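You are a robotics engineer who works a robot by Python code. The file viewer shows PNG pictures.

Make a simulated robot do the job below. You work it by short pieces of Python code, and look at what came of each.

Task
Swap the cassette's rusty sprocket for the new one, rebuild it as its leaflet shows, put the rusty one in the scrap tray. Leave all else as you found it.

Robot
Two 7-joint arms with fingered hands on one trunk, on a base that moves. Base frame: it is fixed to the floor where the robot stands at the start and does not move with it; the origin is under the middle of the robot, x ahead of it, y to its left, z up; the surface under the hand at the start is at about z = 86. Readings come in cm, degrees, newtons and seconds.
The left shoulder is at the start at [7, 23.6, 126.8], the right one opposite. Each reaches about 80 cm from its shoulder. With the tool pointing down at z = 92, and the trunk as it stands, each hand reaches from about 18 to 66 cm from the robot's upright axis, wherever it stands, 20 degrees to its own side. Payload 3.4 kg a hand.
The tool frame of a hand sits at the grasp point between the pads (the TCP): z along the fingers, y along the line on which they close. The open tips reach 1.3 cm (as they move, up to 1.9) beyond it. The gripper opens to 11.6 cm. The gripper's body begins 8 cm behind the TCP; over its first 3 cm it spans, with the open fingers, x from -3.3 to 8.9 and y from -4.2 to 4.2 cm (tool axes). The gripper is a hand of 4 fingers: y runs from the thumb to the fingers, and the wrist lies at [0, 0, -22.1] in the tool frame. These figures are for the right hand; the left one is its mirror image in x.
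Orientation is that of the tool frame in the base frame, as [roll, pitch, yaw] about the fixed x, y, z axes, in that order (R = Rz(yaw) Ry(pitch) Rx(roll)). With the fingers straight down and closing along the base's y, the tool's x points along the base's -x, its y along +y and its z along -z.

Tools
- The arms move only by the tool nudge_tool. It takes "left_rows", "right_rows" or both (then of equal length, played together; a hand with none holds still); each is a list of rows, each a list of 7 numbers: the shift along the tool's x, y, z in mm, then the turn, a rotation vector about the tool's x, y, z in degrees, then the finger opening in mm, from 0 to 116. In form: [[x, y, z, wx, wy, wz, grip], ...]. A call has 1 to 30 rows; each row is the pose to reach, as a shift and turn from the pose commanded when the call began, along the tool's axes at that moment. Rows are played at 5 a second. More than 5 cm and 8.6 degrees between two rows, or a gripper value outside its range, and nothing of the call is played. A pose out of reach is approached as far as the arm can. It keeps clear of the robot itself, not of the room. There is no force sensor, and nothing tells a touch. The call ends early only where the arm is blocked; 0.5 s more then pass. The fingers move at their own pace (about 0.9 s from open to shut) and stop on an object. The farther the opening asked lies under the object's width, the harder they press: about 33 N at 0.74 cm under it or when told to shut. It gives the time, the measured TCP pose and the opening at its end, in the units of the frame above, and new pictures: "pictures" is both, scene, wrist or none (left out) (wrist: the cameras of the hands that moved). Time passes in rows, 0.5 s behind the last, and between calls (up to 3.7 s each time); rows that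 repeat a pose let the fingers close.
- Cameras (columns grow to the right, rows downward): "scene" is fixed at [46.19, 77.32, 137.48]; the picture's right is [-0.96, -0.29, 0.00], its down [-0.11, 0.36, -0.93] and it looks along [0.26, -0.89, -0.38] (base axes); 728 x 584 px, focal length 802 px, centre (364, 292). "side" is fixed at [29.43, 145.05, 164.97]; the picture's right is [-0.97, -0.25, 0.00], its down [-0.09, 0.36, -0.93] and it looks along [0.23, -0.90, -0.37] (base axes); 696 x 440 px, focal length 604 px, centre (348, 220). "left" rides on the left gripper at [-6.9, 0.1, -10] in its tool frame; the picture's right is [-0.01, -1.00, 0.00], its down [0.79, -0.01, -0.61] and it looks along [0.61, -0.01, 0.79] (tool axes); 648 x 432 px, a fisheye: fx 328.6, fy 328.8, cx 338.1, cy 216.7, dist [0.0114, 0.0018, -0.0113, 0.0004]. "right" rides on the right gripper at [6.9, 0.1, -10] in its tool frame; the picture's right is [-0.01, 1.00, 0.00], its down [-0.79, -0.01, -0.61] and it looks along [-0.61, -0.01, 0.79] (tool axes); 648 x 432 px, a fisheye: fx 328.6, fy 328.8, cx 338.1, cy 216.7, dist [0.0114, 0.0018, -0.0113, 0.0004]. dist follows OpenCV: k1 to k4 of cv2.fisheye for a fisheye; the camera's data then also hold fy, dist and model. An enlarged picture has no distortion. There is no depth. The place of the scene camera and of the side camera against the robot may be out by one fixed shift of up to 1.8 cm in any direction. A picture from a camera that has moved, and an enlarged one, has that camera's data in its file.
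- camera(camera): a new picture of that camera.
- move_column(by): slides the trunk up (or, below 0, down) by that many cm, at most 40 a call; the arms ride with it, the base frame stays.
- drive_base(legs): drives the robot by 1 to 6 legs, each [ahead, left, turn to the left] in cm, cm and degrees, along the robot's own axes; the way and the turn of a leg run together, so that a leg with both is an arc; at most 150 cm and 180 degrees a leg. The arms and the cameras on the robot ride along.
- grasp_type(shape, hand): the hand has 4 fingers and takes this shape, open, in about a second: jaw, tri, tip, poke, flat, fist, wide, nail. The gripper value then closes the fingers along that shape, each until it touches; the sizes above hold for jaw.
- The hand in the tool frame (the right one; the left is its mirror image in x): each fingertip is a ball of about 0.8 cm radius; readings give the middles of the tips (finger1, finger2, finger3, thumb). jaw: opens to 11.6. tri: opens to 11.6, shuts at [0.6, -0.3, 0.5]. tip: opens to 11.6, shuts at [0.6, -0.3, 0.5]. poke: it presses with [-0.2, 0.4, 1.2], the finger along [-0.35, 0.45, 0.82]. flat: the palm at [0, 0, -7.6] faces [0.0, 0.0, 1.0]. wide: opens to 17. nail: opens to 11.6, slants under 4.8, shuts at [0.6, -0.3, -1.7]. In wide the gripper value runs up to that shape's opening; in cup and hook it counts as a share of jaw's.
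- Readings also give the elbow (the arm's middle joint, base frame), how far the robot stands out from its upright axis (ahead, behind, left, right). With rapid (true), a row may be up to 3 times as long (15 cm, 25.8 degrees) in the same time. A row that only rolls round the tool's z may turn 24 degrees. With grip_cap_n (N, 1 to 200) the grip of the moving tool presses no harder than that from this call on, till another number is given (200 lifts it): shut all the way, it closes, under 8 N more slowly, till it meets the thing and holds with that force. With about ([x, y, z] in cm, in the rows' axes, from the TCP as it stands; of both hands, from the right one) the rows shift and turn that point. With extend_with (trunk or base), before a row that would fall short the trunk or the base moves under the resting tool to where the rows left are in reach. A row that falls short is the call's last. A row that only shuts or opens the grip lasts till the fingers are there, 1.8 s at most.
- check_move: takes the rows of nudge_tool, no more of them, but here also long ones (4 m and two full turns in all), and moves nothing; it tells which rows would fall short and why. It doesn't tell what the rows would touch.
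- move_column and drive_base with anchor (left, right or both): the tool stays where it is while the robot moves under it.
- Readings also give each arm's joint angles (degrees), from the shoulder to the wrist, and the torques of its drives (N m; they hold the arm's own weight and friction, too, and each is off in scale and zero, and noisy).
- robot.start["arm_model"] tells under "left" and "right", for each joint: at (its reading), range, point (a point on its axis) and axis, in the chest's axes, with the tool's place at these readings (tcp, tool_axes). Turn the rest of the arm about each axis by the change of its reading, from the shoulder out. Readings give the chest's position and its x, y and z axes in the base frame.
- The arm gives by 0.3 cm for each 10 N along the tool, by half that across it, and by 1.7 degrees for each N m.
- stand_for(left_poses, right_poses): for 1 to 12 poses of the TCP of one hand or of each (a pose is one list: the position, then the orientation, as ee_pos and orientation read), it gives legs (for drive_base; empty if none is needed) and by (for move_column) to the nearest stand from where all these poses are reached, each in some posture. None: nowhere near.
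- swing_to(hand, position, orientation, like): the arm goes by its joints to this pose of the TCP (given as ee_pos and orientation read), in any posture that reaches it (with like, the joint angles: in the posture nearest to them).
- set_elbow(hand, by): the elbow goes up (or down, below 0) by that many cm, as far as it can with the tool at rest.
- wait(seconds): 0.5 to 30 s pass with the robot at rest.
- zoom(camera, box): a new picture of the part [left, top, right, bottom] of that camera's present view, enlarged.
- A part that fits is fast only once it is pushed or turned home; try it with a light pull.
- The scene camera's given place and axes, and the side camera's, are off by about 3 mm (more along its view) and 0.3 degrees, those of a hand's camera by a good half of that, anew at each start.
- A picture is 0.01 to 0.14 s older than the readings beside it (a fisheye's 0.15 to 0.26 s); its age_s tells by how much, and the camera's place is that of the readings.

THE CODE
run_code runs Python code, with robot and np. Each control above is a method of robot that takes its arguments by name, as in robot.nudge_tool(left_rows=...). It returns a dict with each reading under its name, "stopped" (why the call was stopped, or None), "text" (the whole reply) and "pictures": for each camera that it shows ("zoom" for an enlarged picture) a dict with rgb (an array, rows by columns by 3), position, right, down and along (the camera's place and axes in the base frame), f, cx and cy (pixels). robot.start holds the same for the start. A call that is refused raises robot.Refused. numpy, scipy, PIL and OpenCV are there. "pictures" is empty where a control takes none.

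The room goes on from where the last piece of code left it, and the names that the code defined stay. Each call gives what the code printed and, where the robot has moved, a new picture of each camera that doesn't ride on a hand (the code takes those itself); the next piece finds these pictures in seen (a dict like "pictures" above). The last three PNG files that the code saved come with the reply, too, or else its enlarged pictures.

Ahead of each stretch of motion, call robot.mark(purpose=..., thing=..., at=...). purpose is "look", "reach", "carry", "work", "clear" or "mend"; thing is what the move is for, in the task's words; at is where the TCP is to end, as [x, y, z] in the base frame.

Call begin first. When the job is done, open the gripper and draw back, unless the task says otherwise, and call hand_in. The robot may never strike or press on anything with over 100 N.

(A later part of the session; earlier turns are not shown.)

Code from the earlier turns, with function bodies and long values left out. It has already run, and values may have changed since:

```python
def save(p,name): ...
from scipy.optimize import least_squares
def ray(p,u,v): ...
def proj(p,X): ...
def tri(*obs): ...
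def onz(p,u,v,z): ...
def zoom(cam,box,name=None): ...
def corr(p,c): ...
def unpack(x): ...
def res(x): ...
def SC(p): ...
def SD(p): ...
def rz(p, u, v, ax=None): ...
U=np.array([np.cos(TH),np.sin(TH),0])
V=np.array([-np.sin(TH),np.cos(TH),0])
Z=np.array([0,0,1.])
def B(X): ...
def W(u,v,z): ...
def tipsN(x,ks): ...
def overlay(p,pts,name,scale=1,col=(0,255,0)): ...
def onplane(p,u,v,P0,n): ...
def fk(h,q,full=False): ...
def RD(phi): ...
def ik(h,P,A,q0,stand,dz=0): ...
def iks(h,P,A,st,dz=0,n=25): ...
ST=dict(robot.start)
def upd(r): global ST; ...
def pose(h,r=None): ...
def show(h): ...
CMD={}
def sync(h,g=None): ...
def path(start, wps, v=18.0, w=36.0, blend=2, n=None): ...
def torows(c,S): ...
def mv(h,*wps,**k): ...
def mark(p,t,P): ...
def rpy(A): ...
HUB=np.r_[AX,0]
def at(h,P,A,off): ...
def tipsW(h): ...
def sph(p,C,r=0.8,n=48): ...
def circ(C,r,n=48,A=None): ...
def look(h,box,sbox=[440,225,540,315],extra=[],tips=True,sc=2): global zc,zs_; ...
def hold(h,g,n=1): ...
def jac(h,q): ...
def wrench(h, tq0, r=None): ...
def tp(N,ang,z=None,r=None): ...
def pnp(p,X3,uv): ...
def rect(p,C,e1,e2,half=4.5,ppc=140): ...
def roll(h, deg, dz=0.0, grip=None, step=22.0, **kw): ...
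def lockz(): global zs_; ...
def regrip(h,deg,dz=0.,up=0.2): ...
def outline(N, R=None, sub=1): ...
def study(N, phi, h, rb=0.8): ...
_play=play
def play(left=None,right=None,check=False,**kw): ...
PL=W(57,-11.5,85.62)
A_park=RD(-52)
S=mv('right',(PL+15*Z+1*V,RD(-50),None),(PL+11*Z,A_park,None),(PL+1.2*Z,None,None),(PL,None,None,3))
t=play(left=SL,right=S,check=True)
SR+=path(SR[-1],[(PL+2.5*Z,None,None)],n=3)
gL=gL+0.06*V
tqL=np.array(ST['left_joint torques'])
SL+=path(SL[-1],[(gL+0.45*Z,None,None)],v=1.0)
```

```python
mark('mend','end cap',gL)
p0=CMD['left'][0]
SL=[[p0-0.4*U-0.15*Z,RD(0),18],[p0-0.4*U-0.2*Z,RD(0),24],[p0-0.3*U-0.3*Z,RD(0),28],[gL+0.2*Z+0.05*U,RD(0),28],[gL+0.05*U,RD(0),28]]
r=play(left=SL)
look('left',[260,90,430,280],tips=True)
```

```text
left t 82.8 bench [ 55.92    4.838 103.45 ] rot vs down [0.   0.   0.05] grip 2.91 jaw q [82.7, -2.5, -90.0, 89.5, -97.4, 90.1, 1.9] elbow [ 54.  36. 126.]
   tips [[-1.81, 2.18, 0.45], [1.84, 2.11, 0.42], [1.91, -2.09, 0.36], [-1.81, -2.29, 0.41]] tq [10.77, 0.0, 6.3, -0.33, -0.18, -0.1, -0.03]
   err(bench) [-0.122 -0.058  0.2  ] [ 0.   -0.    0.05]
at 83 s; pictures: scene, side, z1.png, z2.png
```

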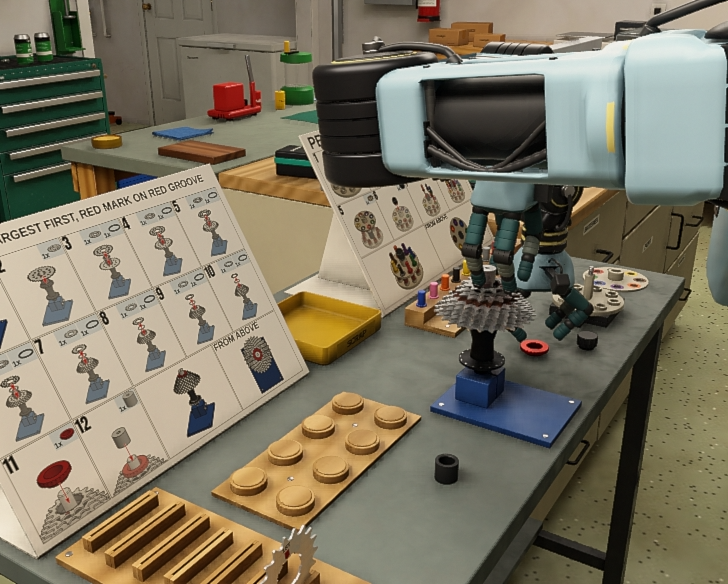

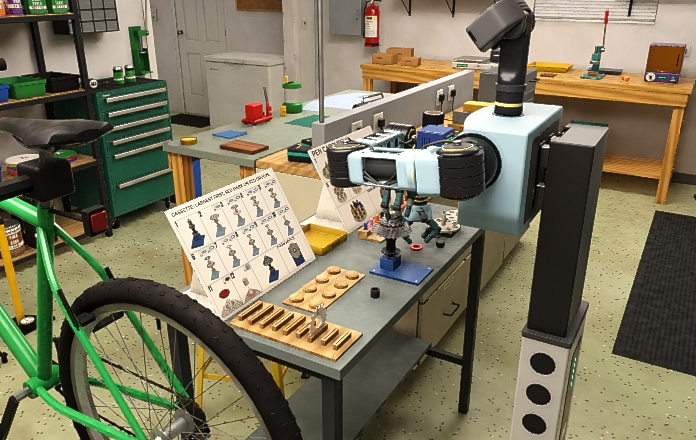

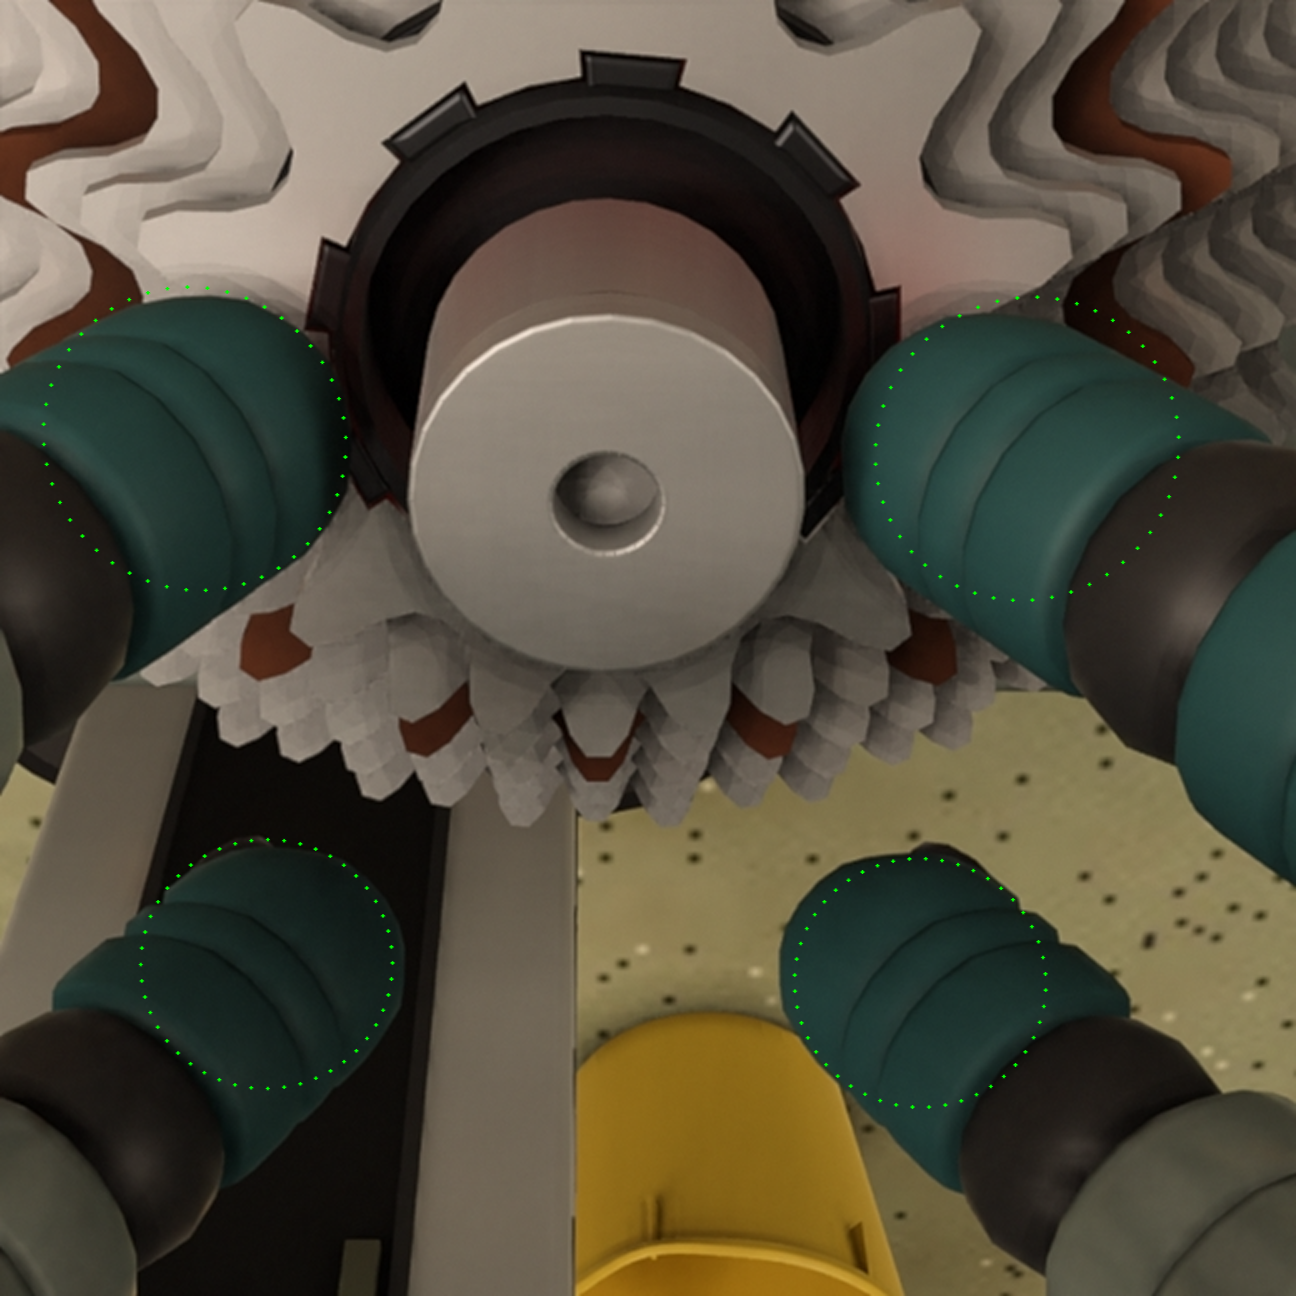

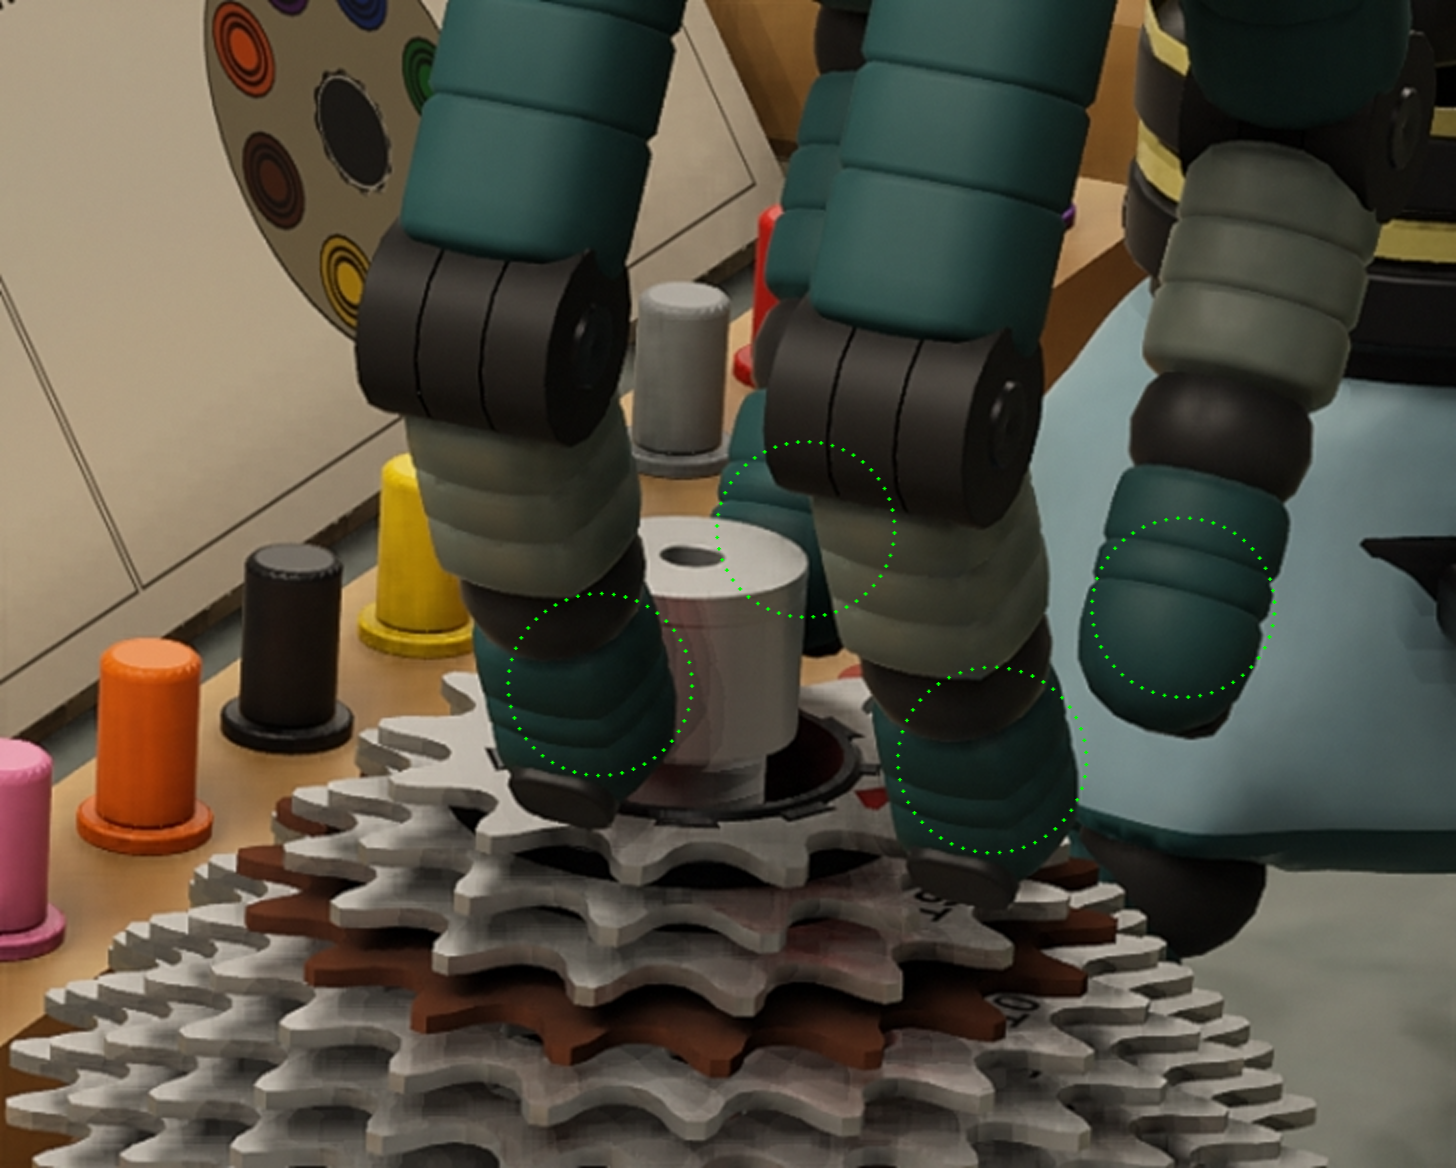

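```python
g3=gL+0.04*U-0.04*V
mark('reach','end cap',g3)
SL=[[g3,RD(0),24],[g3,RD(0),0],[g3,RD(0),0]]
SL+=path(SL[-1],[(g3+0.8*Z,None,None)],v=1.5)
r=play(left=SL,grip_cap_n=5);print(wrench('left',tqL))
look('left',[260,90,430,280],tips=False)
```

```text
left t 85.0 bench [ 55.837   4.836 104.19 ] rot vs down [0.   0.   0.05] grip 1.04 jaw q [83.3, -2.6, -89.3, 89.5, -96.8, 90.8, 2.0] elbow [ 54.  35. 126.]
   tips [[-1.86, 1.55, 0.41], [1.89, 0.52, 0.42], [1.92, -0.69, 0.42], [-1.83, -1.57, 0.48]] tq [11.2, -0.67, 6.27, -0.74, -0.1, -0.16, 0.0]
   err(bench) [-0.194 -0.02   0.14 ] [ 0.   -0.    0.05]
[0.27 0.09 0.52 0.03 0.05 0.04]
at 85 s; pictures: scene, side, z1.png, z2.png
```

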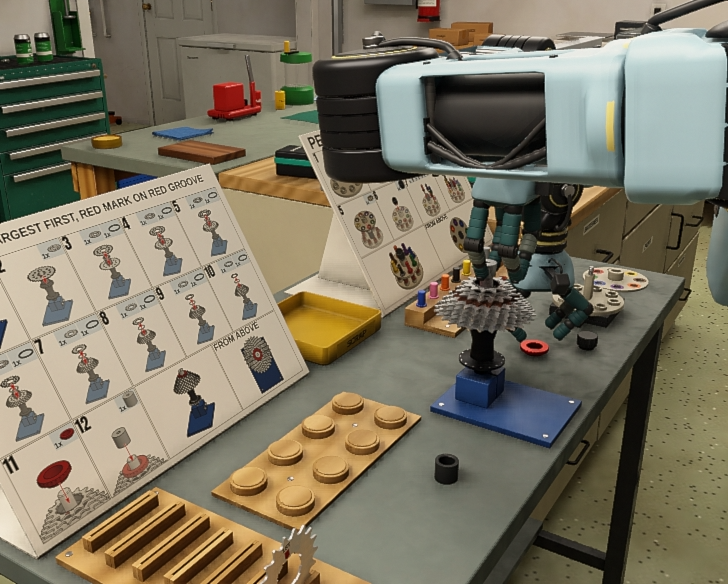

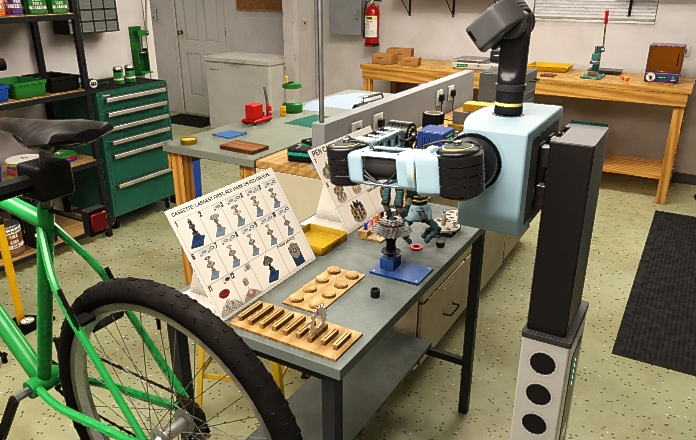

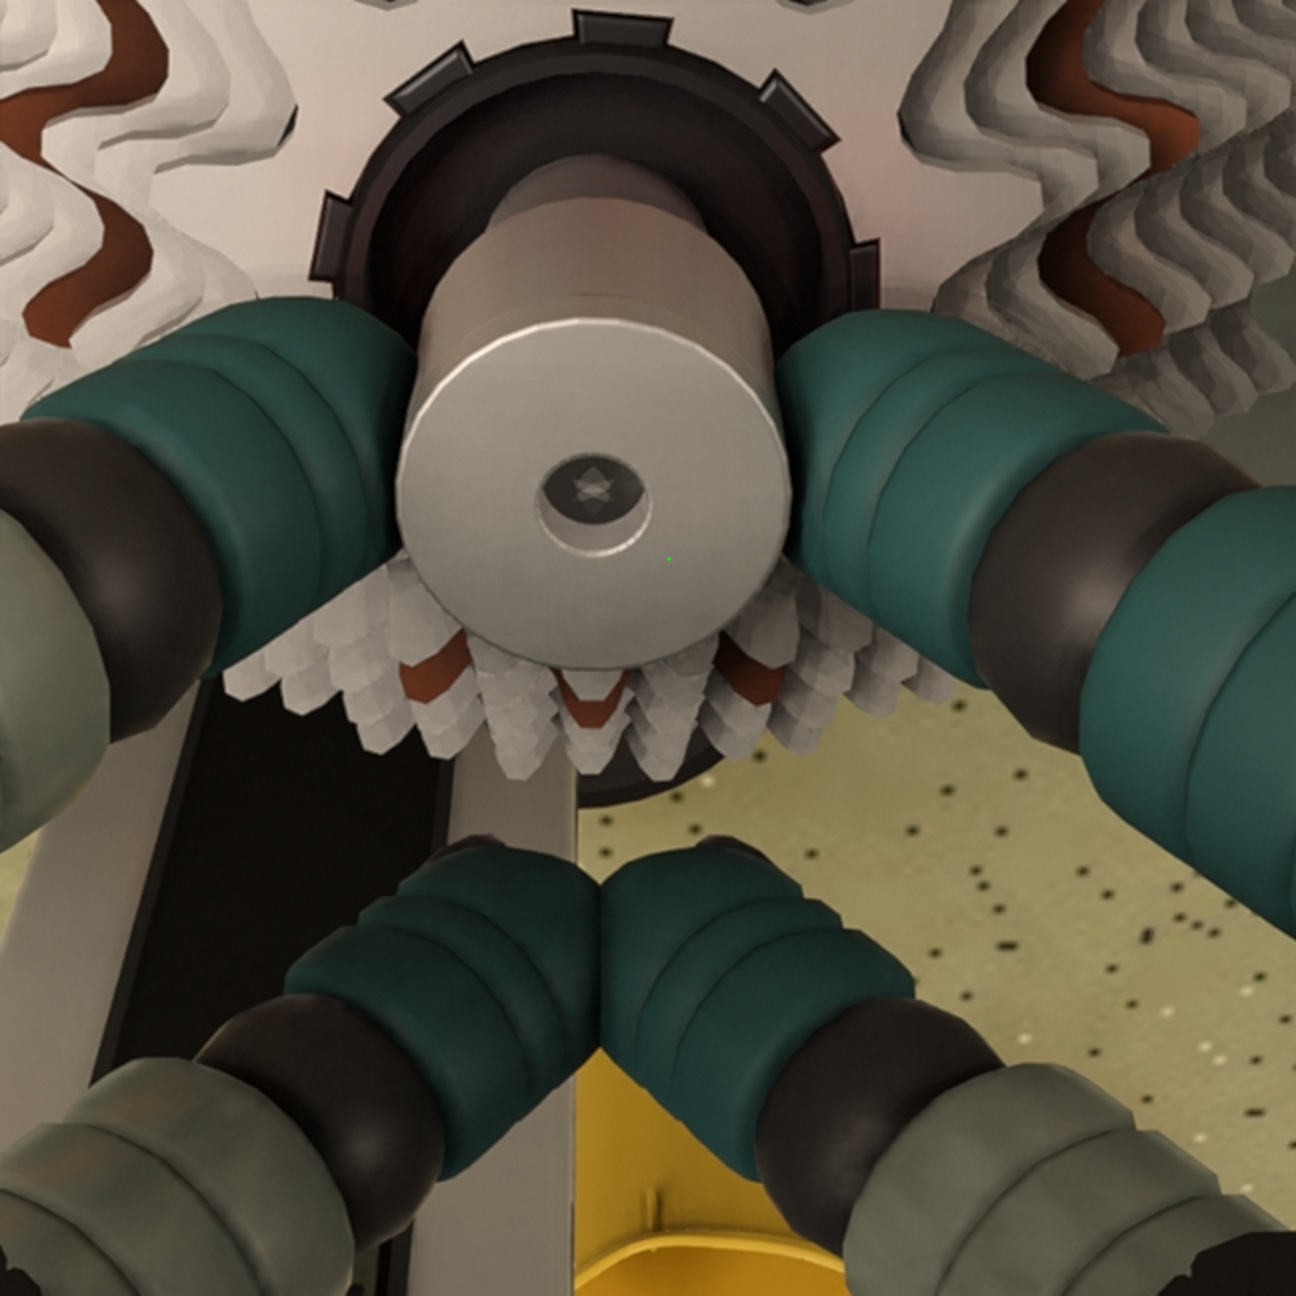

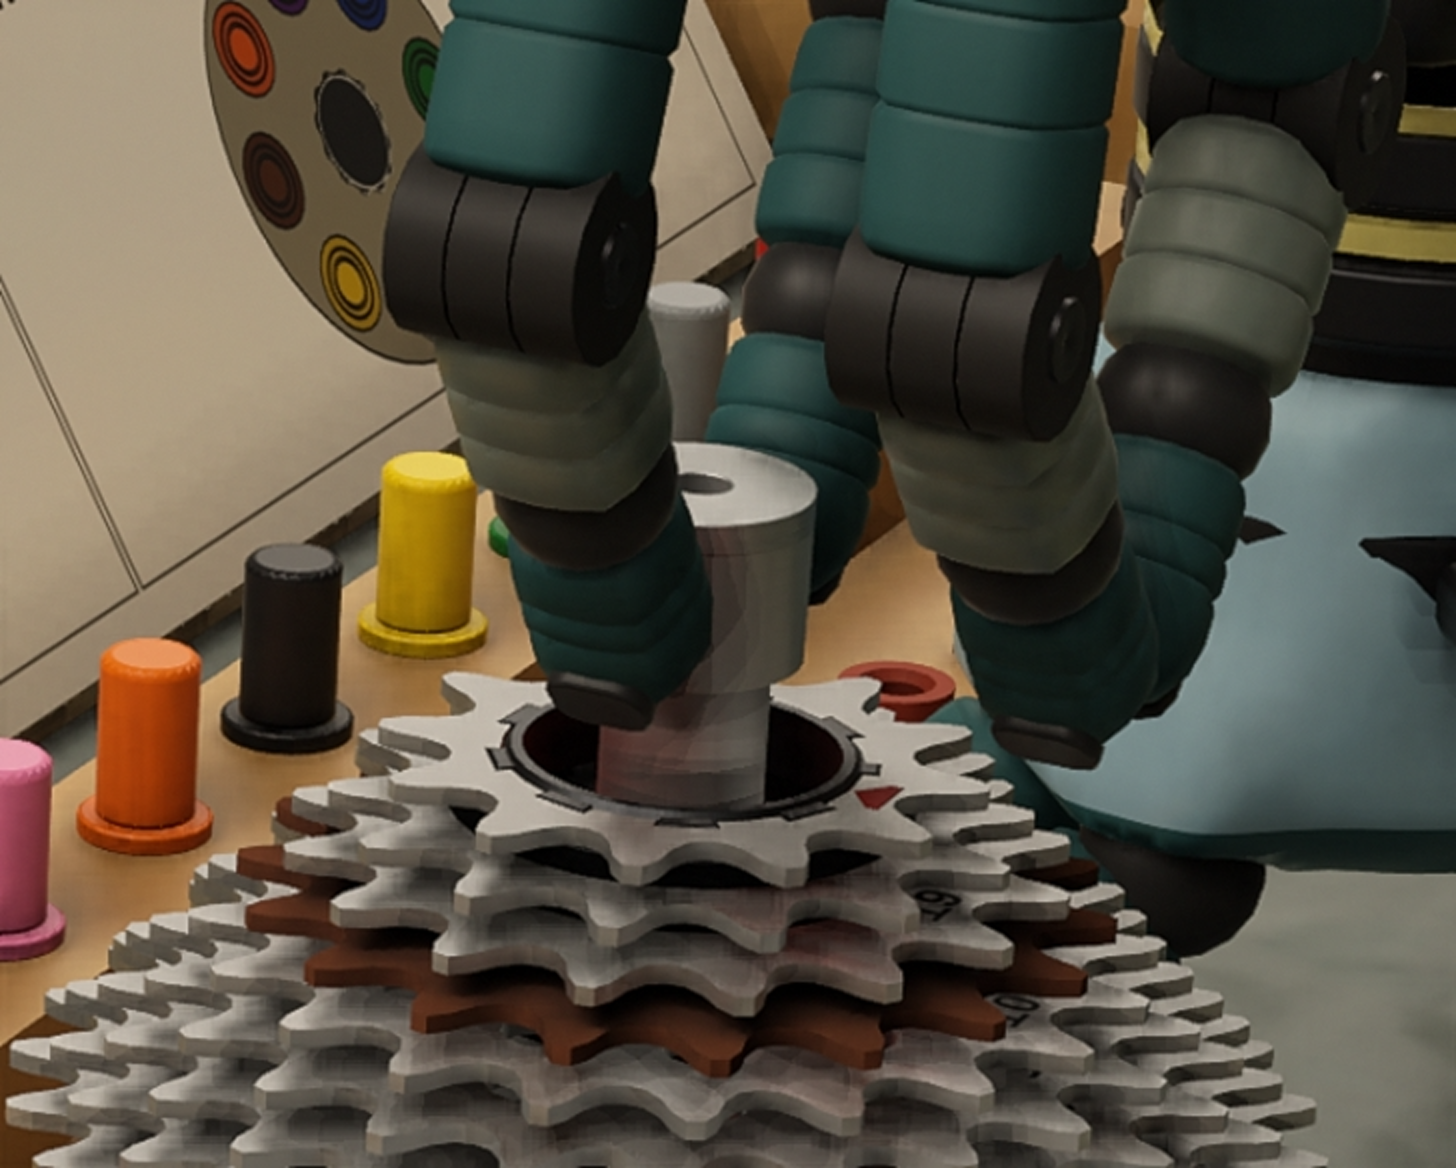

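```python
PC=W(51.5,30,87.27);c=CMD['left'][0]
SL=mv('left',(c+1.0*Z,None,None,3),(c+2.2*Z,None,None,8),(PC+16*Z-6*V,None,None),(PC+9*Z,None,None),(PC+1.0*Z,None,None),(PC,None,None,3))
SR=mv('right',(W(57,-12,100),RD(-60),None),(W(57,-10,107),RD(-88),None),v=12,w=25)
SR=hold('right',CMD['right'][2],max(0,len(SL)-len(SR)))+SR
print(len(SL),len(SR));t=play(left=SL,right=SR,check=True);print(t[:200])
if 'every row' in t:
    mark('carry','end cap',PC)
    r=play(left=SL,right=SR)
    a=zoom('left',[230,70,450,290],'z1.png');a=zoom('scene',[340,440,460,560],'z2.png')
```

```text
16 16
every row is in reach
left fingertips at the last pose, as now bent (base frame): [[59.8, 16.2, 86.8], [55.8, 16.1, 86.9], [55.5, 15.0, 86.9], [58.8, 13.1, 86.8]]
right fingertips at the last pose, as
left t 88.7 bench [51.299 30.135 87.42 ] rot vs down [ 0.1  -0.1   0.05] grip 1.01 jaw q [64.7, 48.0, -104.5, 122.8, -123.7, 72.9, -7.8] elbow [ 44.  58. 120.]
   tips [[-1.86, 1.55, 0.41], [1.89, 0.52, 0.42], [1.92, -0.69, 0.42], [-1.82, -1.57, 0.37]] tq [7.37, 1.39, 4.09, 0.94, -0.18, -0.41, 0.05]
   err(bench) [-0.201  0.135  0.15 ] [ 0.07 -0.12  0.05]
right t 88.7 bench [ 57.01   -9.972 107.01 ] rot vs down [  0.    -0.31 -88.25] grip 4.13 nail q [88.6, 74.5, -88.8, 129.8, -90.8, 90.0, -126.4] elbow [ 37. -33. 129.]
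   tips [[1.88, 2.61, -1.57], [-1.85, 2.51, -1.65], [-1.85, -2.69, -1.48], [1.99, -2.7, -1.51]] tq [7.65, -0.43, 6.19, -0.35, 0.13, 0.06, 0.04]
   err(bench) [0.01  0.028 0.01 ] [-0.24 -0.15 -0.25]
at 89 s; pictures: scene, side, z1.png, z2.png
```

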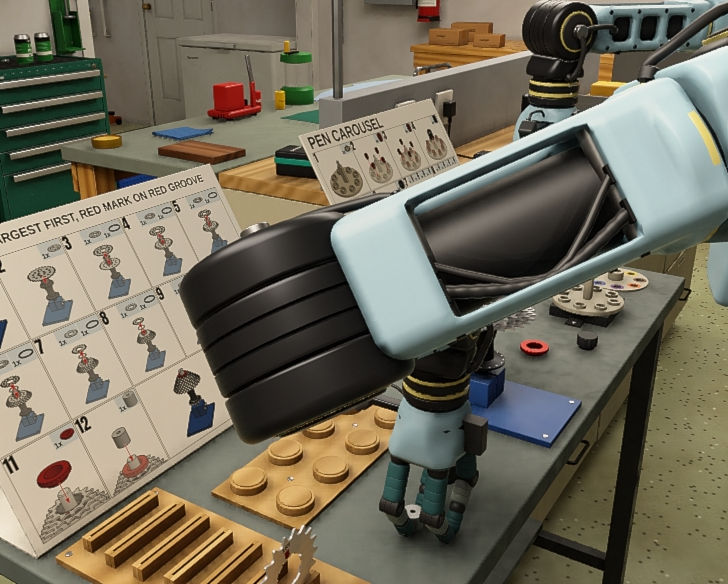

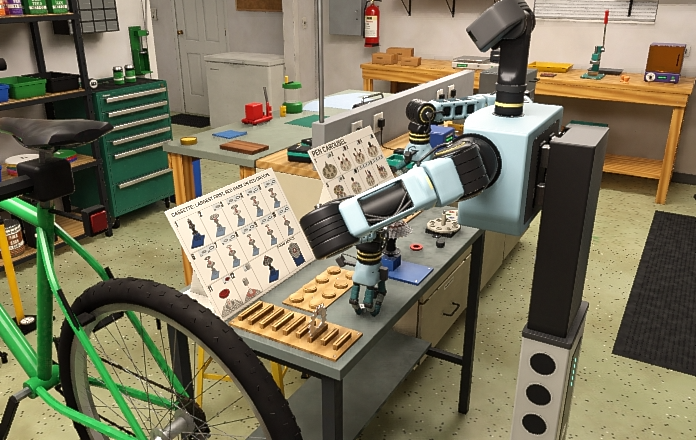

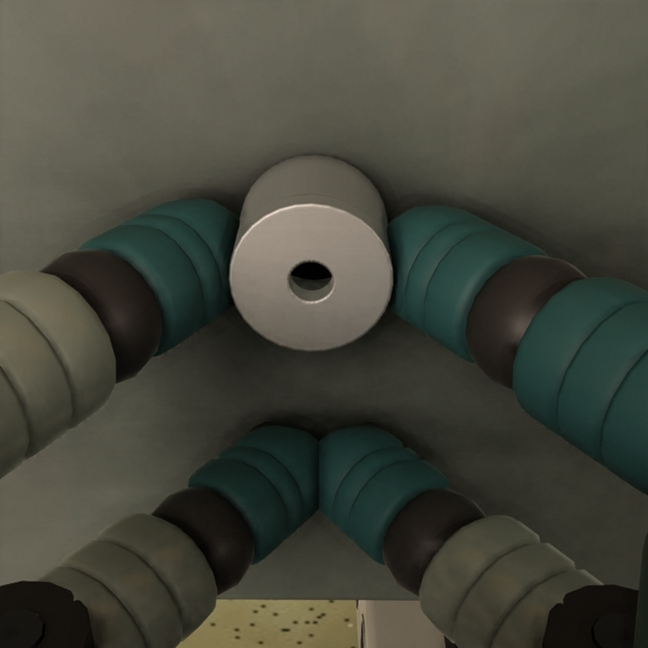

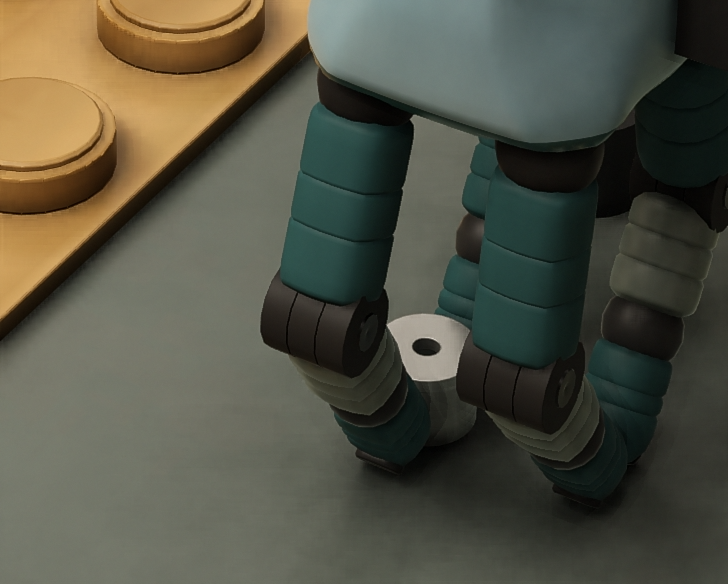

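```python
mark('clear','end cap',W(58,30,109))
SL=hold('left',22,1)+hold('left',30,1)+hold('left',34,1)
SL+=path(SL[-1],[(PC+3*Z,None,None,10),(W(58,31,110),RD(-40),78)])
r=play(left=SL)
mark('reach','top sprockets',HUB+102*Z)
r=upd(robot.grasp_type(shape='jaw',hand='right'));CMD['right'][2]=116.
CR=HUB+0.04*V
r=play(right=mv('right',(CR+106.5*Z-1.5*V,RD(-90),80),(CR+103.0*Z,None,70,6),blend=3))
look('right',[170,60,510,330],sbox=[420,225,560,325],tips=False)
```

```text
left t 93.4 bench [ 57.914  31.021 110.06 ] rot vs down [  0.07   0.19 -39.95] grip 7.85 jaw q [91.1, 51.2, -85.4, 124.3, -86.4, 94.1, -56.9] elbow [ 46.  59. 130.]
   tips [[-1.86, 4.72, 0.47], [1.92, 4.7, 0.44], [1.89, -4.69, 0.55], [-1.91, -4.73, 0.56]] tq [8.83, -0.22, 5.21, -1.44, -0.16, -0.12, -0.07]
   err(bench) [-0.086  0.021  0.06 ] [0.16 0.11 0.05]
right t 96.7 bench [ 57.73    4.823 102.97 ] rot vs down [ -0.16  -0.16 -90.25] grip 6.99 jaw q [83.3, 42.8, -91.1, 121.2, -97.4, 87.9, -101.0] elbow [ 49. -24. 127.]
   tips [[1.92, 4.21, 0.56], [-1.85, 4.17, 0.45], [-1.86, -4.16, 0.49], [1.86, -4.37, 0.52]] tq [10.89, 0.55, 6.65, 0.12, 0.12, 0.11, 0.0]
   err(bench) [-0.081 -0.083 -0.03 ] [-0.19  0.05 -0.25]
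at 97 s; pictures: scene, side, z1.png, z2.png
```

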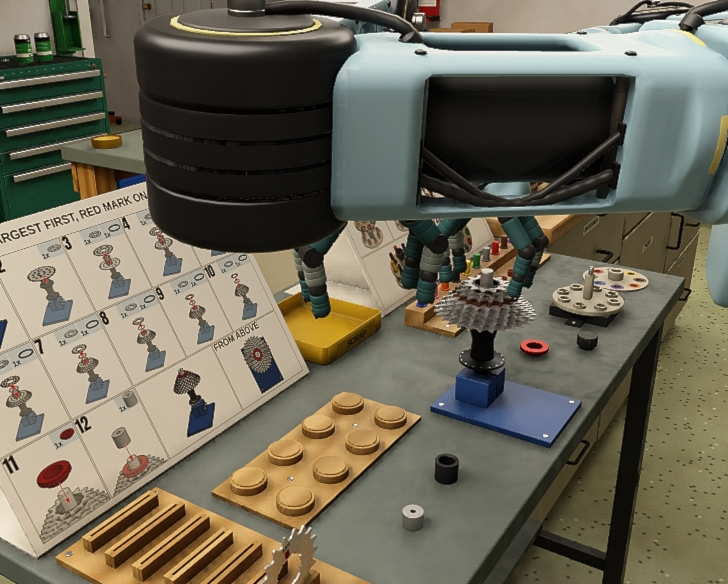

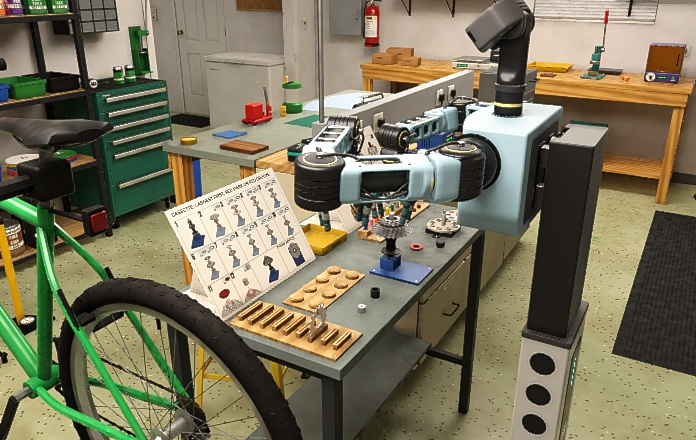

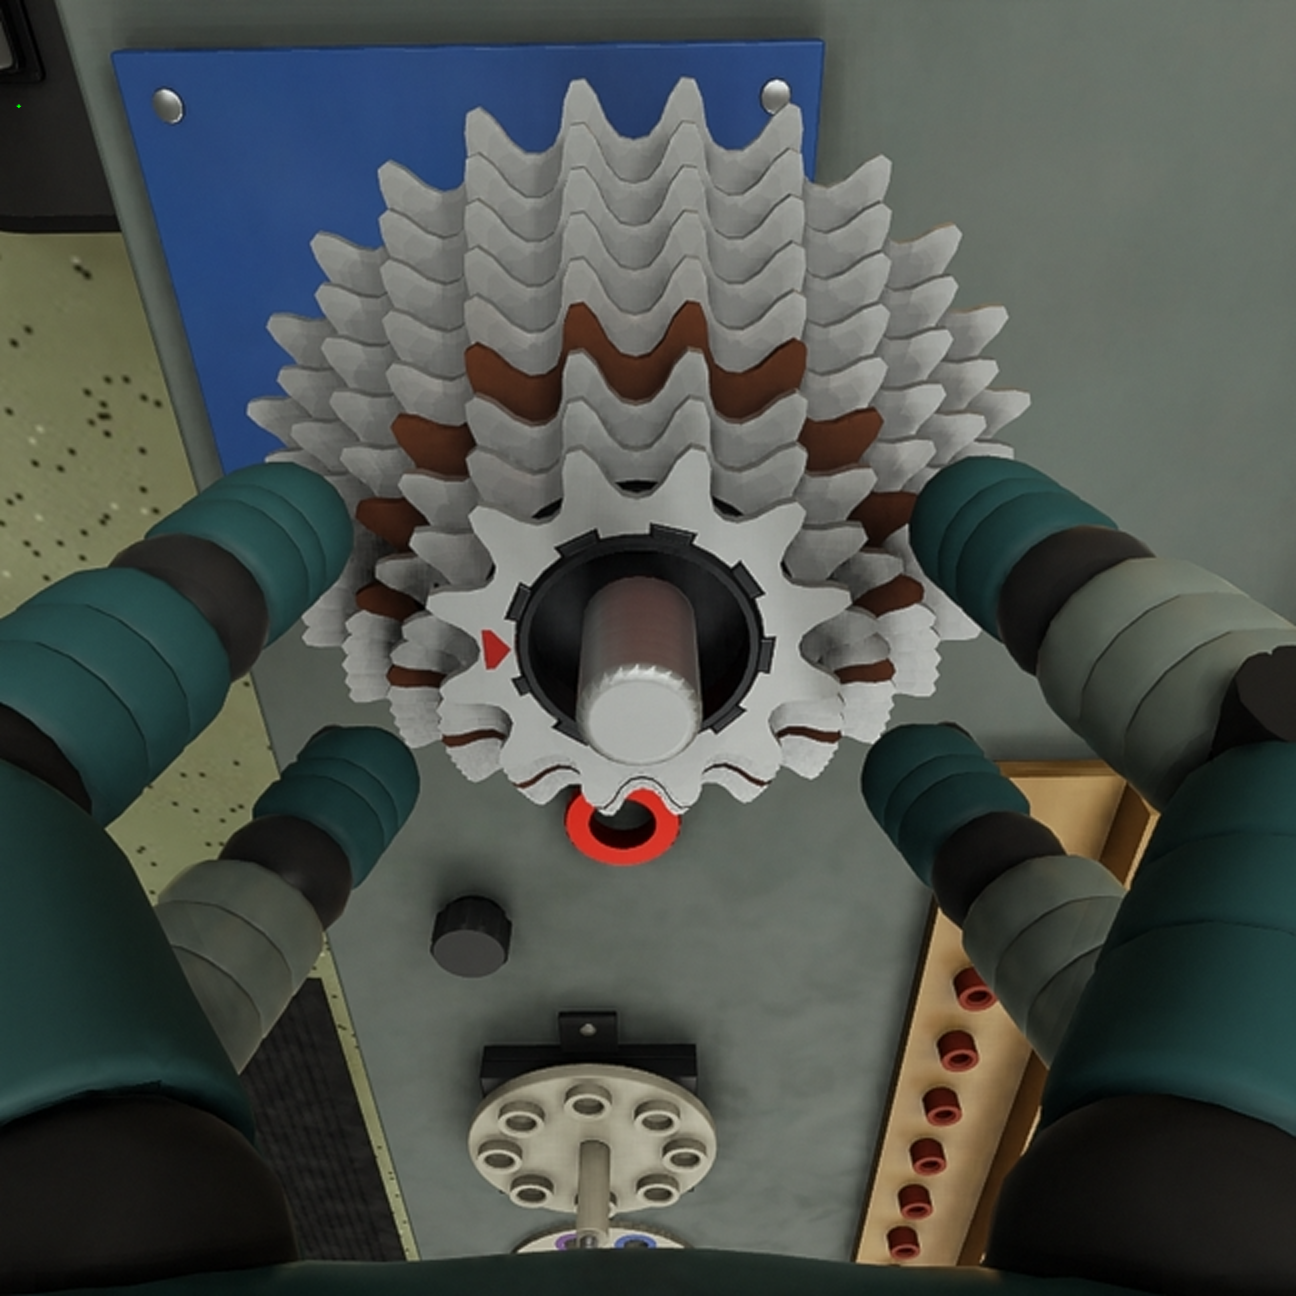

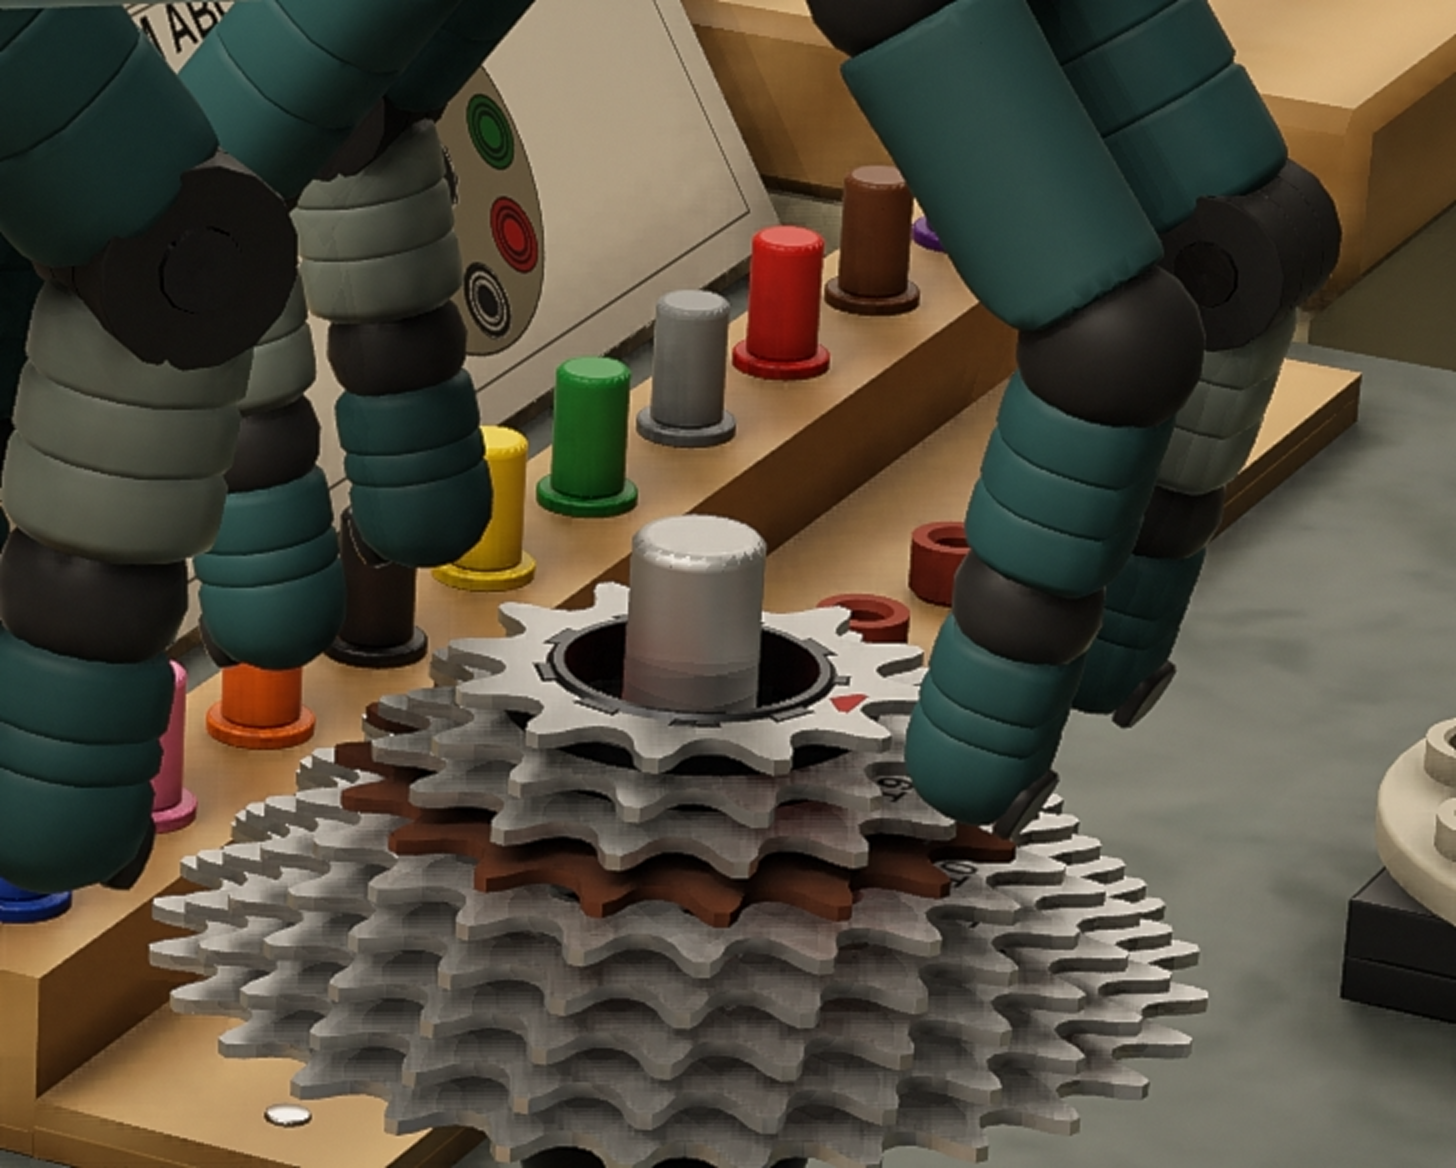

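```python
look('right',[170,60,510,330],sbox=[420,225,560,325],tips=True)
# fit a ball to the silhouette of each visible tip (scene camera, tip kept in its own plane)
def fitball(p,uvs,C0,free,r=0.8):
    def f(x):
        C=C0+free@x[:-1];out=[]
        for u,v in uvs:
            o,d=ray(p,u,v);out.append(np.linalg.norm(np.cross(C-o,d))-x[-1])
        return np.r_[out,(x[-1]-r)*2]
    s=least_squares(f,np.r_[np.zeros(free.shape[1]),r]);return C0+free@s.x[:-1],s.x[-1],s.fun
Pc,Ac,_=CMD['right']
for nm,tl,uvs in [('thumb',[1.9,-4.3,.5],[(905,760),(910,783),(925,803),(950,819),(975,823),(995,818)]),('f2',[-1.9,4.3,.5],[(493,500),(487,528),(468,552),(445,564),(420,567),(395,563)]),('f1',[1.9,4.3,.5],[(345,600),(339,630),(320,655),(295,666),(270,669),(245,663)])]:
    C0=Pc+Ac@np.array(tl);C,rr,e=fitball(zs_,np.array(uvs)/2,C0,np.c_[U,Z]);print(nm,B(C-C0),rr,e.round(2))
```

```text
thumb [ 0.129 -0.    -0.308] 0.7966037774675292 [-0.02  0.01  0.01  0.01  0.01 -0.03 -0.01]
f2 [-0.036  0.    -0.312] 0.8011247896149414 [ 0.    0.01  0.   -0.01 -0.01  0.01  0.  ]
f1 [-0.024  0.    -0.308] 0.7985227742526703 [-0.01  0.    0.01 -0.01 -0.   -0.   -0.  ]
at 97 s; pictures: z1.png, z2.png
```

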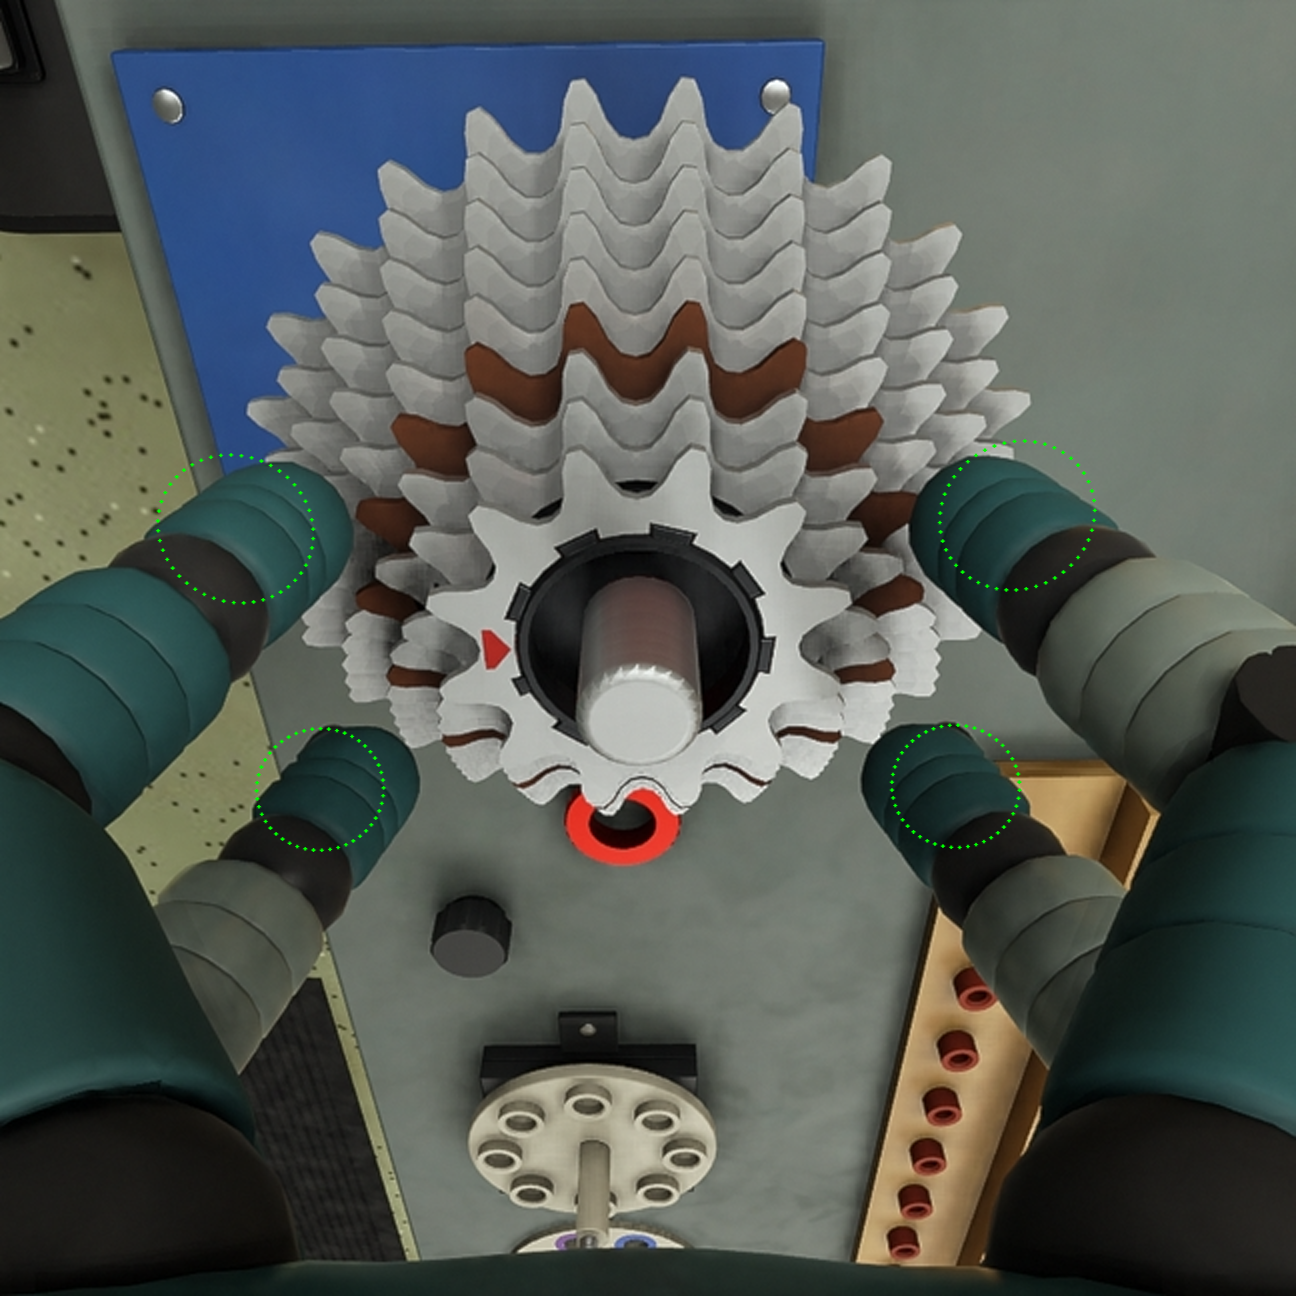

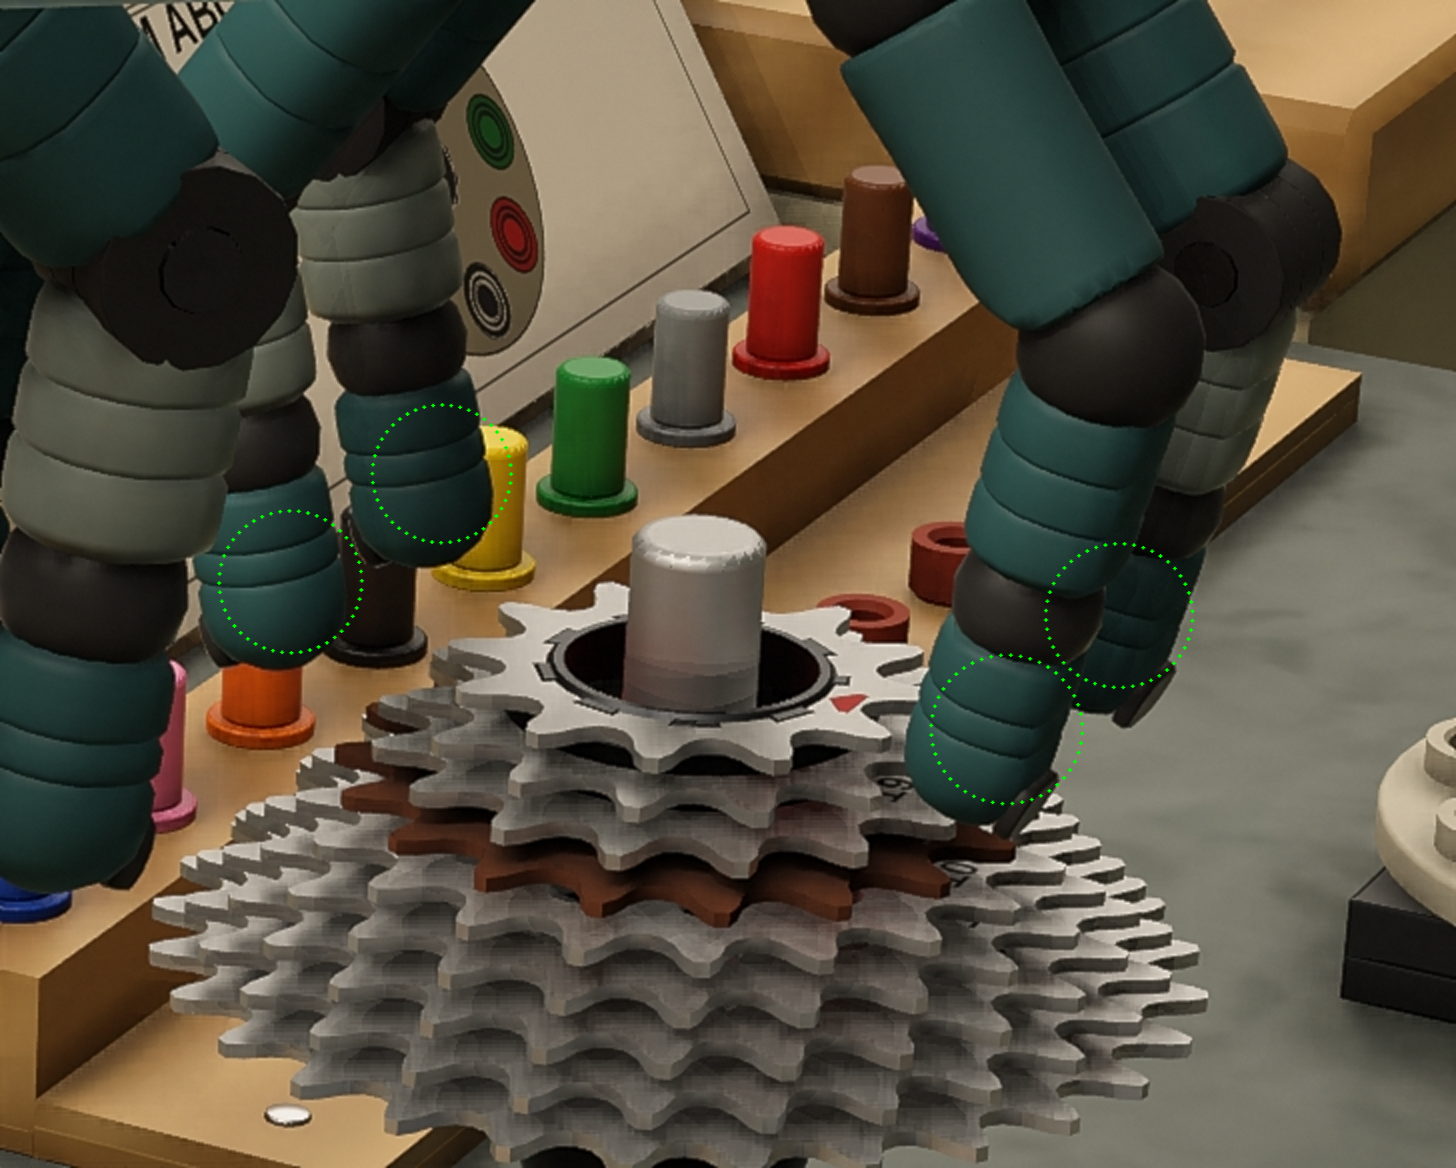

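```python
GS=CR+101.55*Z
mark('reach','top sprockets',GS)
S=mv('right',(GS,None,70),n=4)+[[GS,RD(-90),66],[GS,RD(-90),62],[GS,RD(-90),0],[GS,RD(-90),0]]
tqR=np.array(ST['right_joint torques'])
r=play(right=S,grip_cap_n=7);print(wrench('right',tqR))
look('right',[190,80,490,320],sbox=[430,240,550,330],tips=False)
```

```text
right t 99.5 bench [ 57.888   5.002 101.83 ] rot vs down [ -0.08  -0.24 -90.25] grip 5.32 jaw q [82.0, 42.7, -92.0, 120.7, -99.1, 86.8, -101.3] elbow [ 49. -24. 126.]
   tips [[1.9, 3.33, 0.37], [-1.86, 3.46, 0.35], [-1.89, -3.48, 0.37], [1.88, -3.49, 0.49]] tq [8.85, -0.24, 4.23, 0.17, 0.08, -0.16, 0.02]
   err(bench) [0.076 0.095 0.28 ] [-0.22 -0.04 -0.25]
[-0.22  1.88 -7.94 -0.15 -0.13 -0.01]
at 100 s; pictures: scene, side, z1.png, z2.png
```

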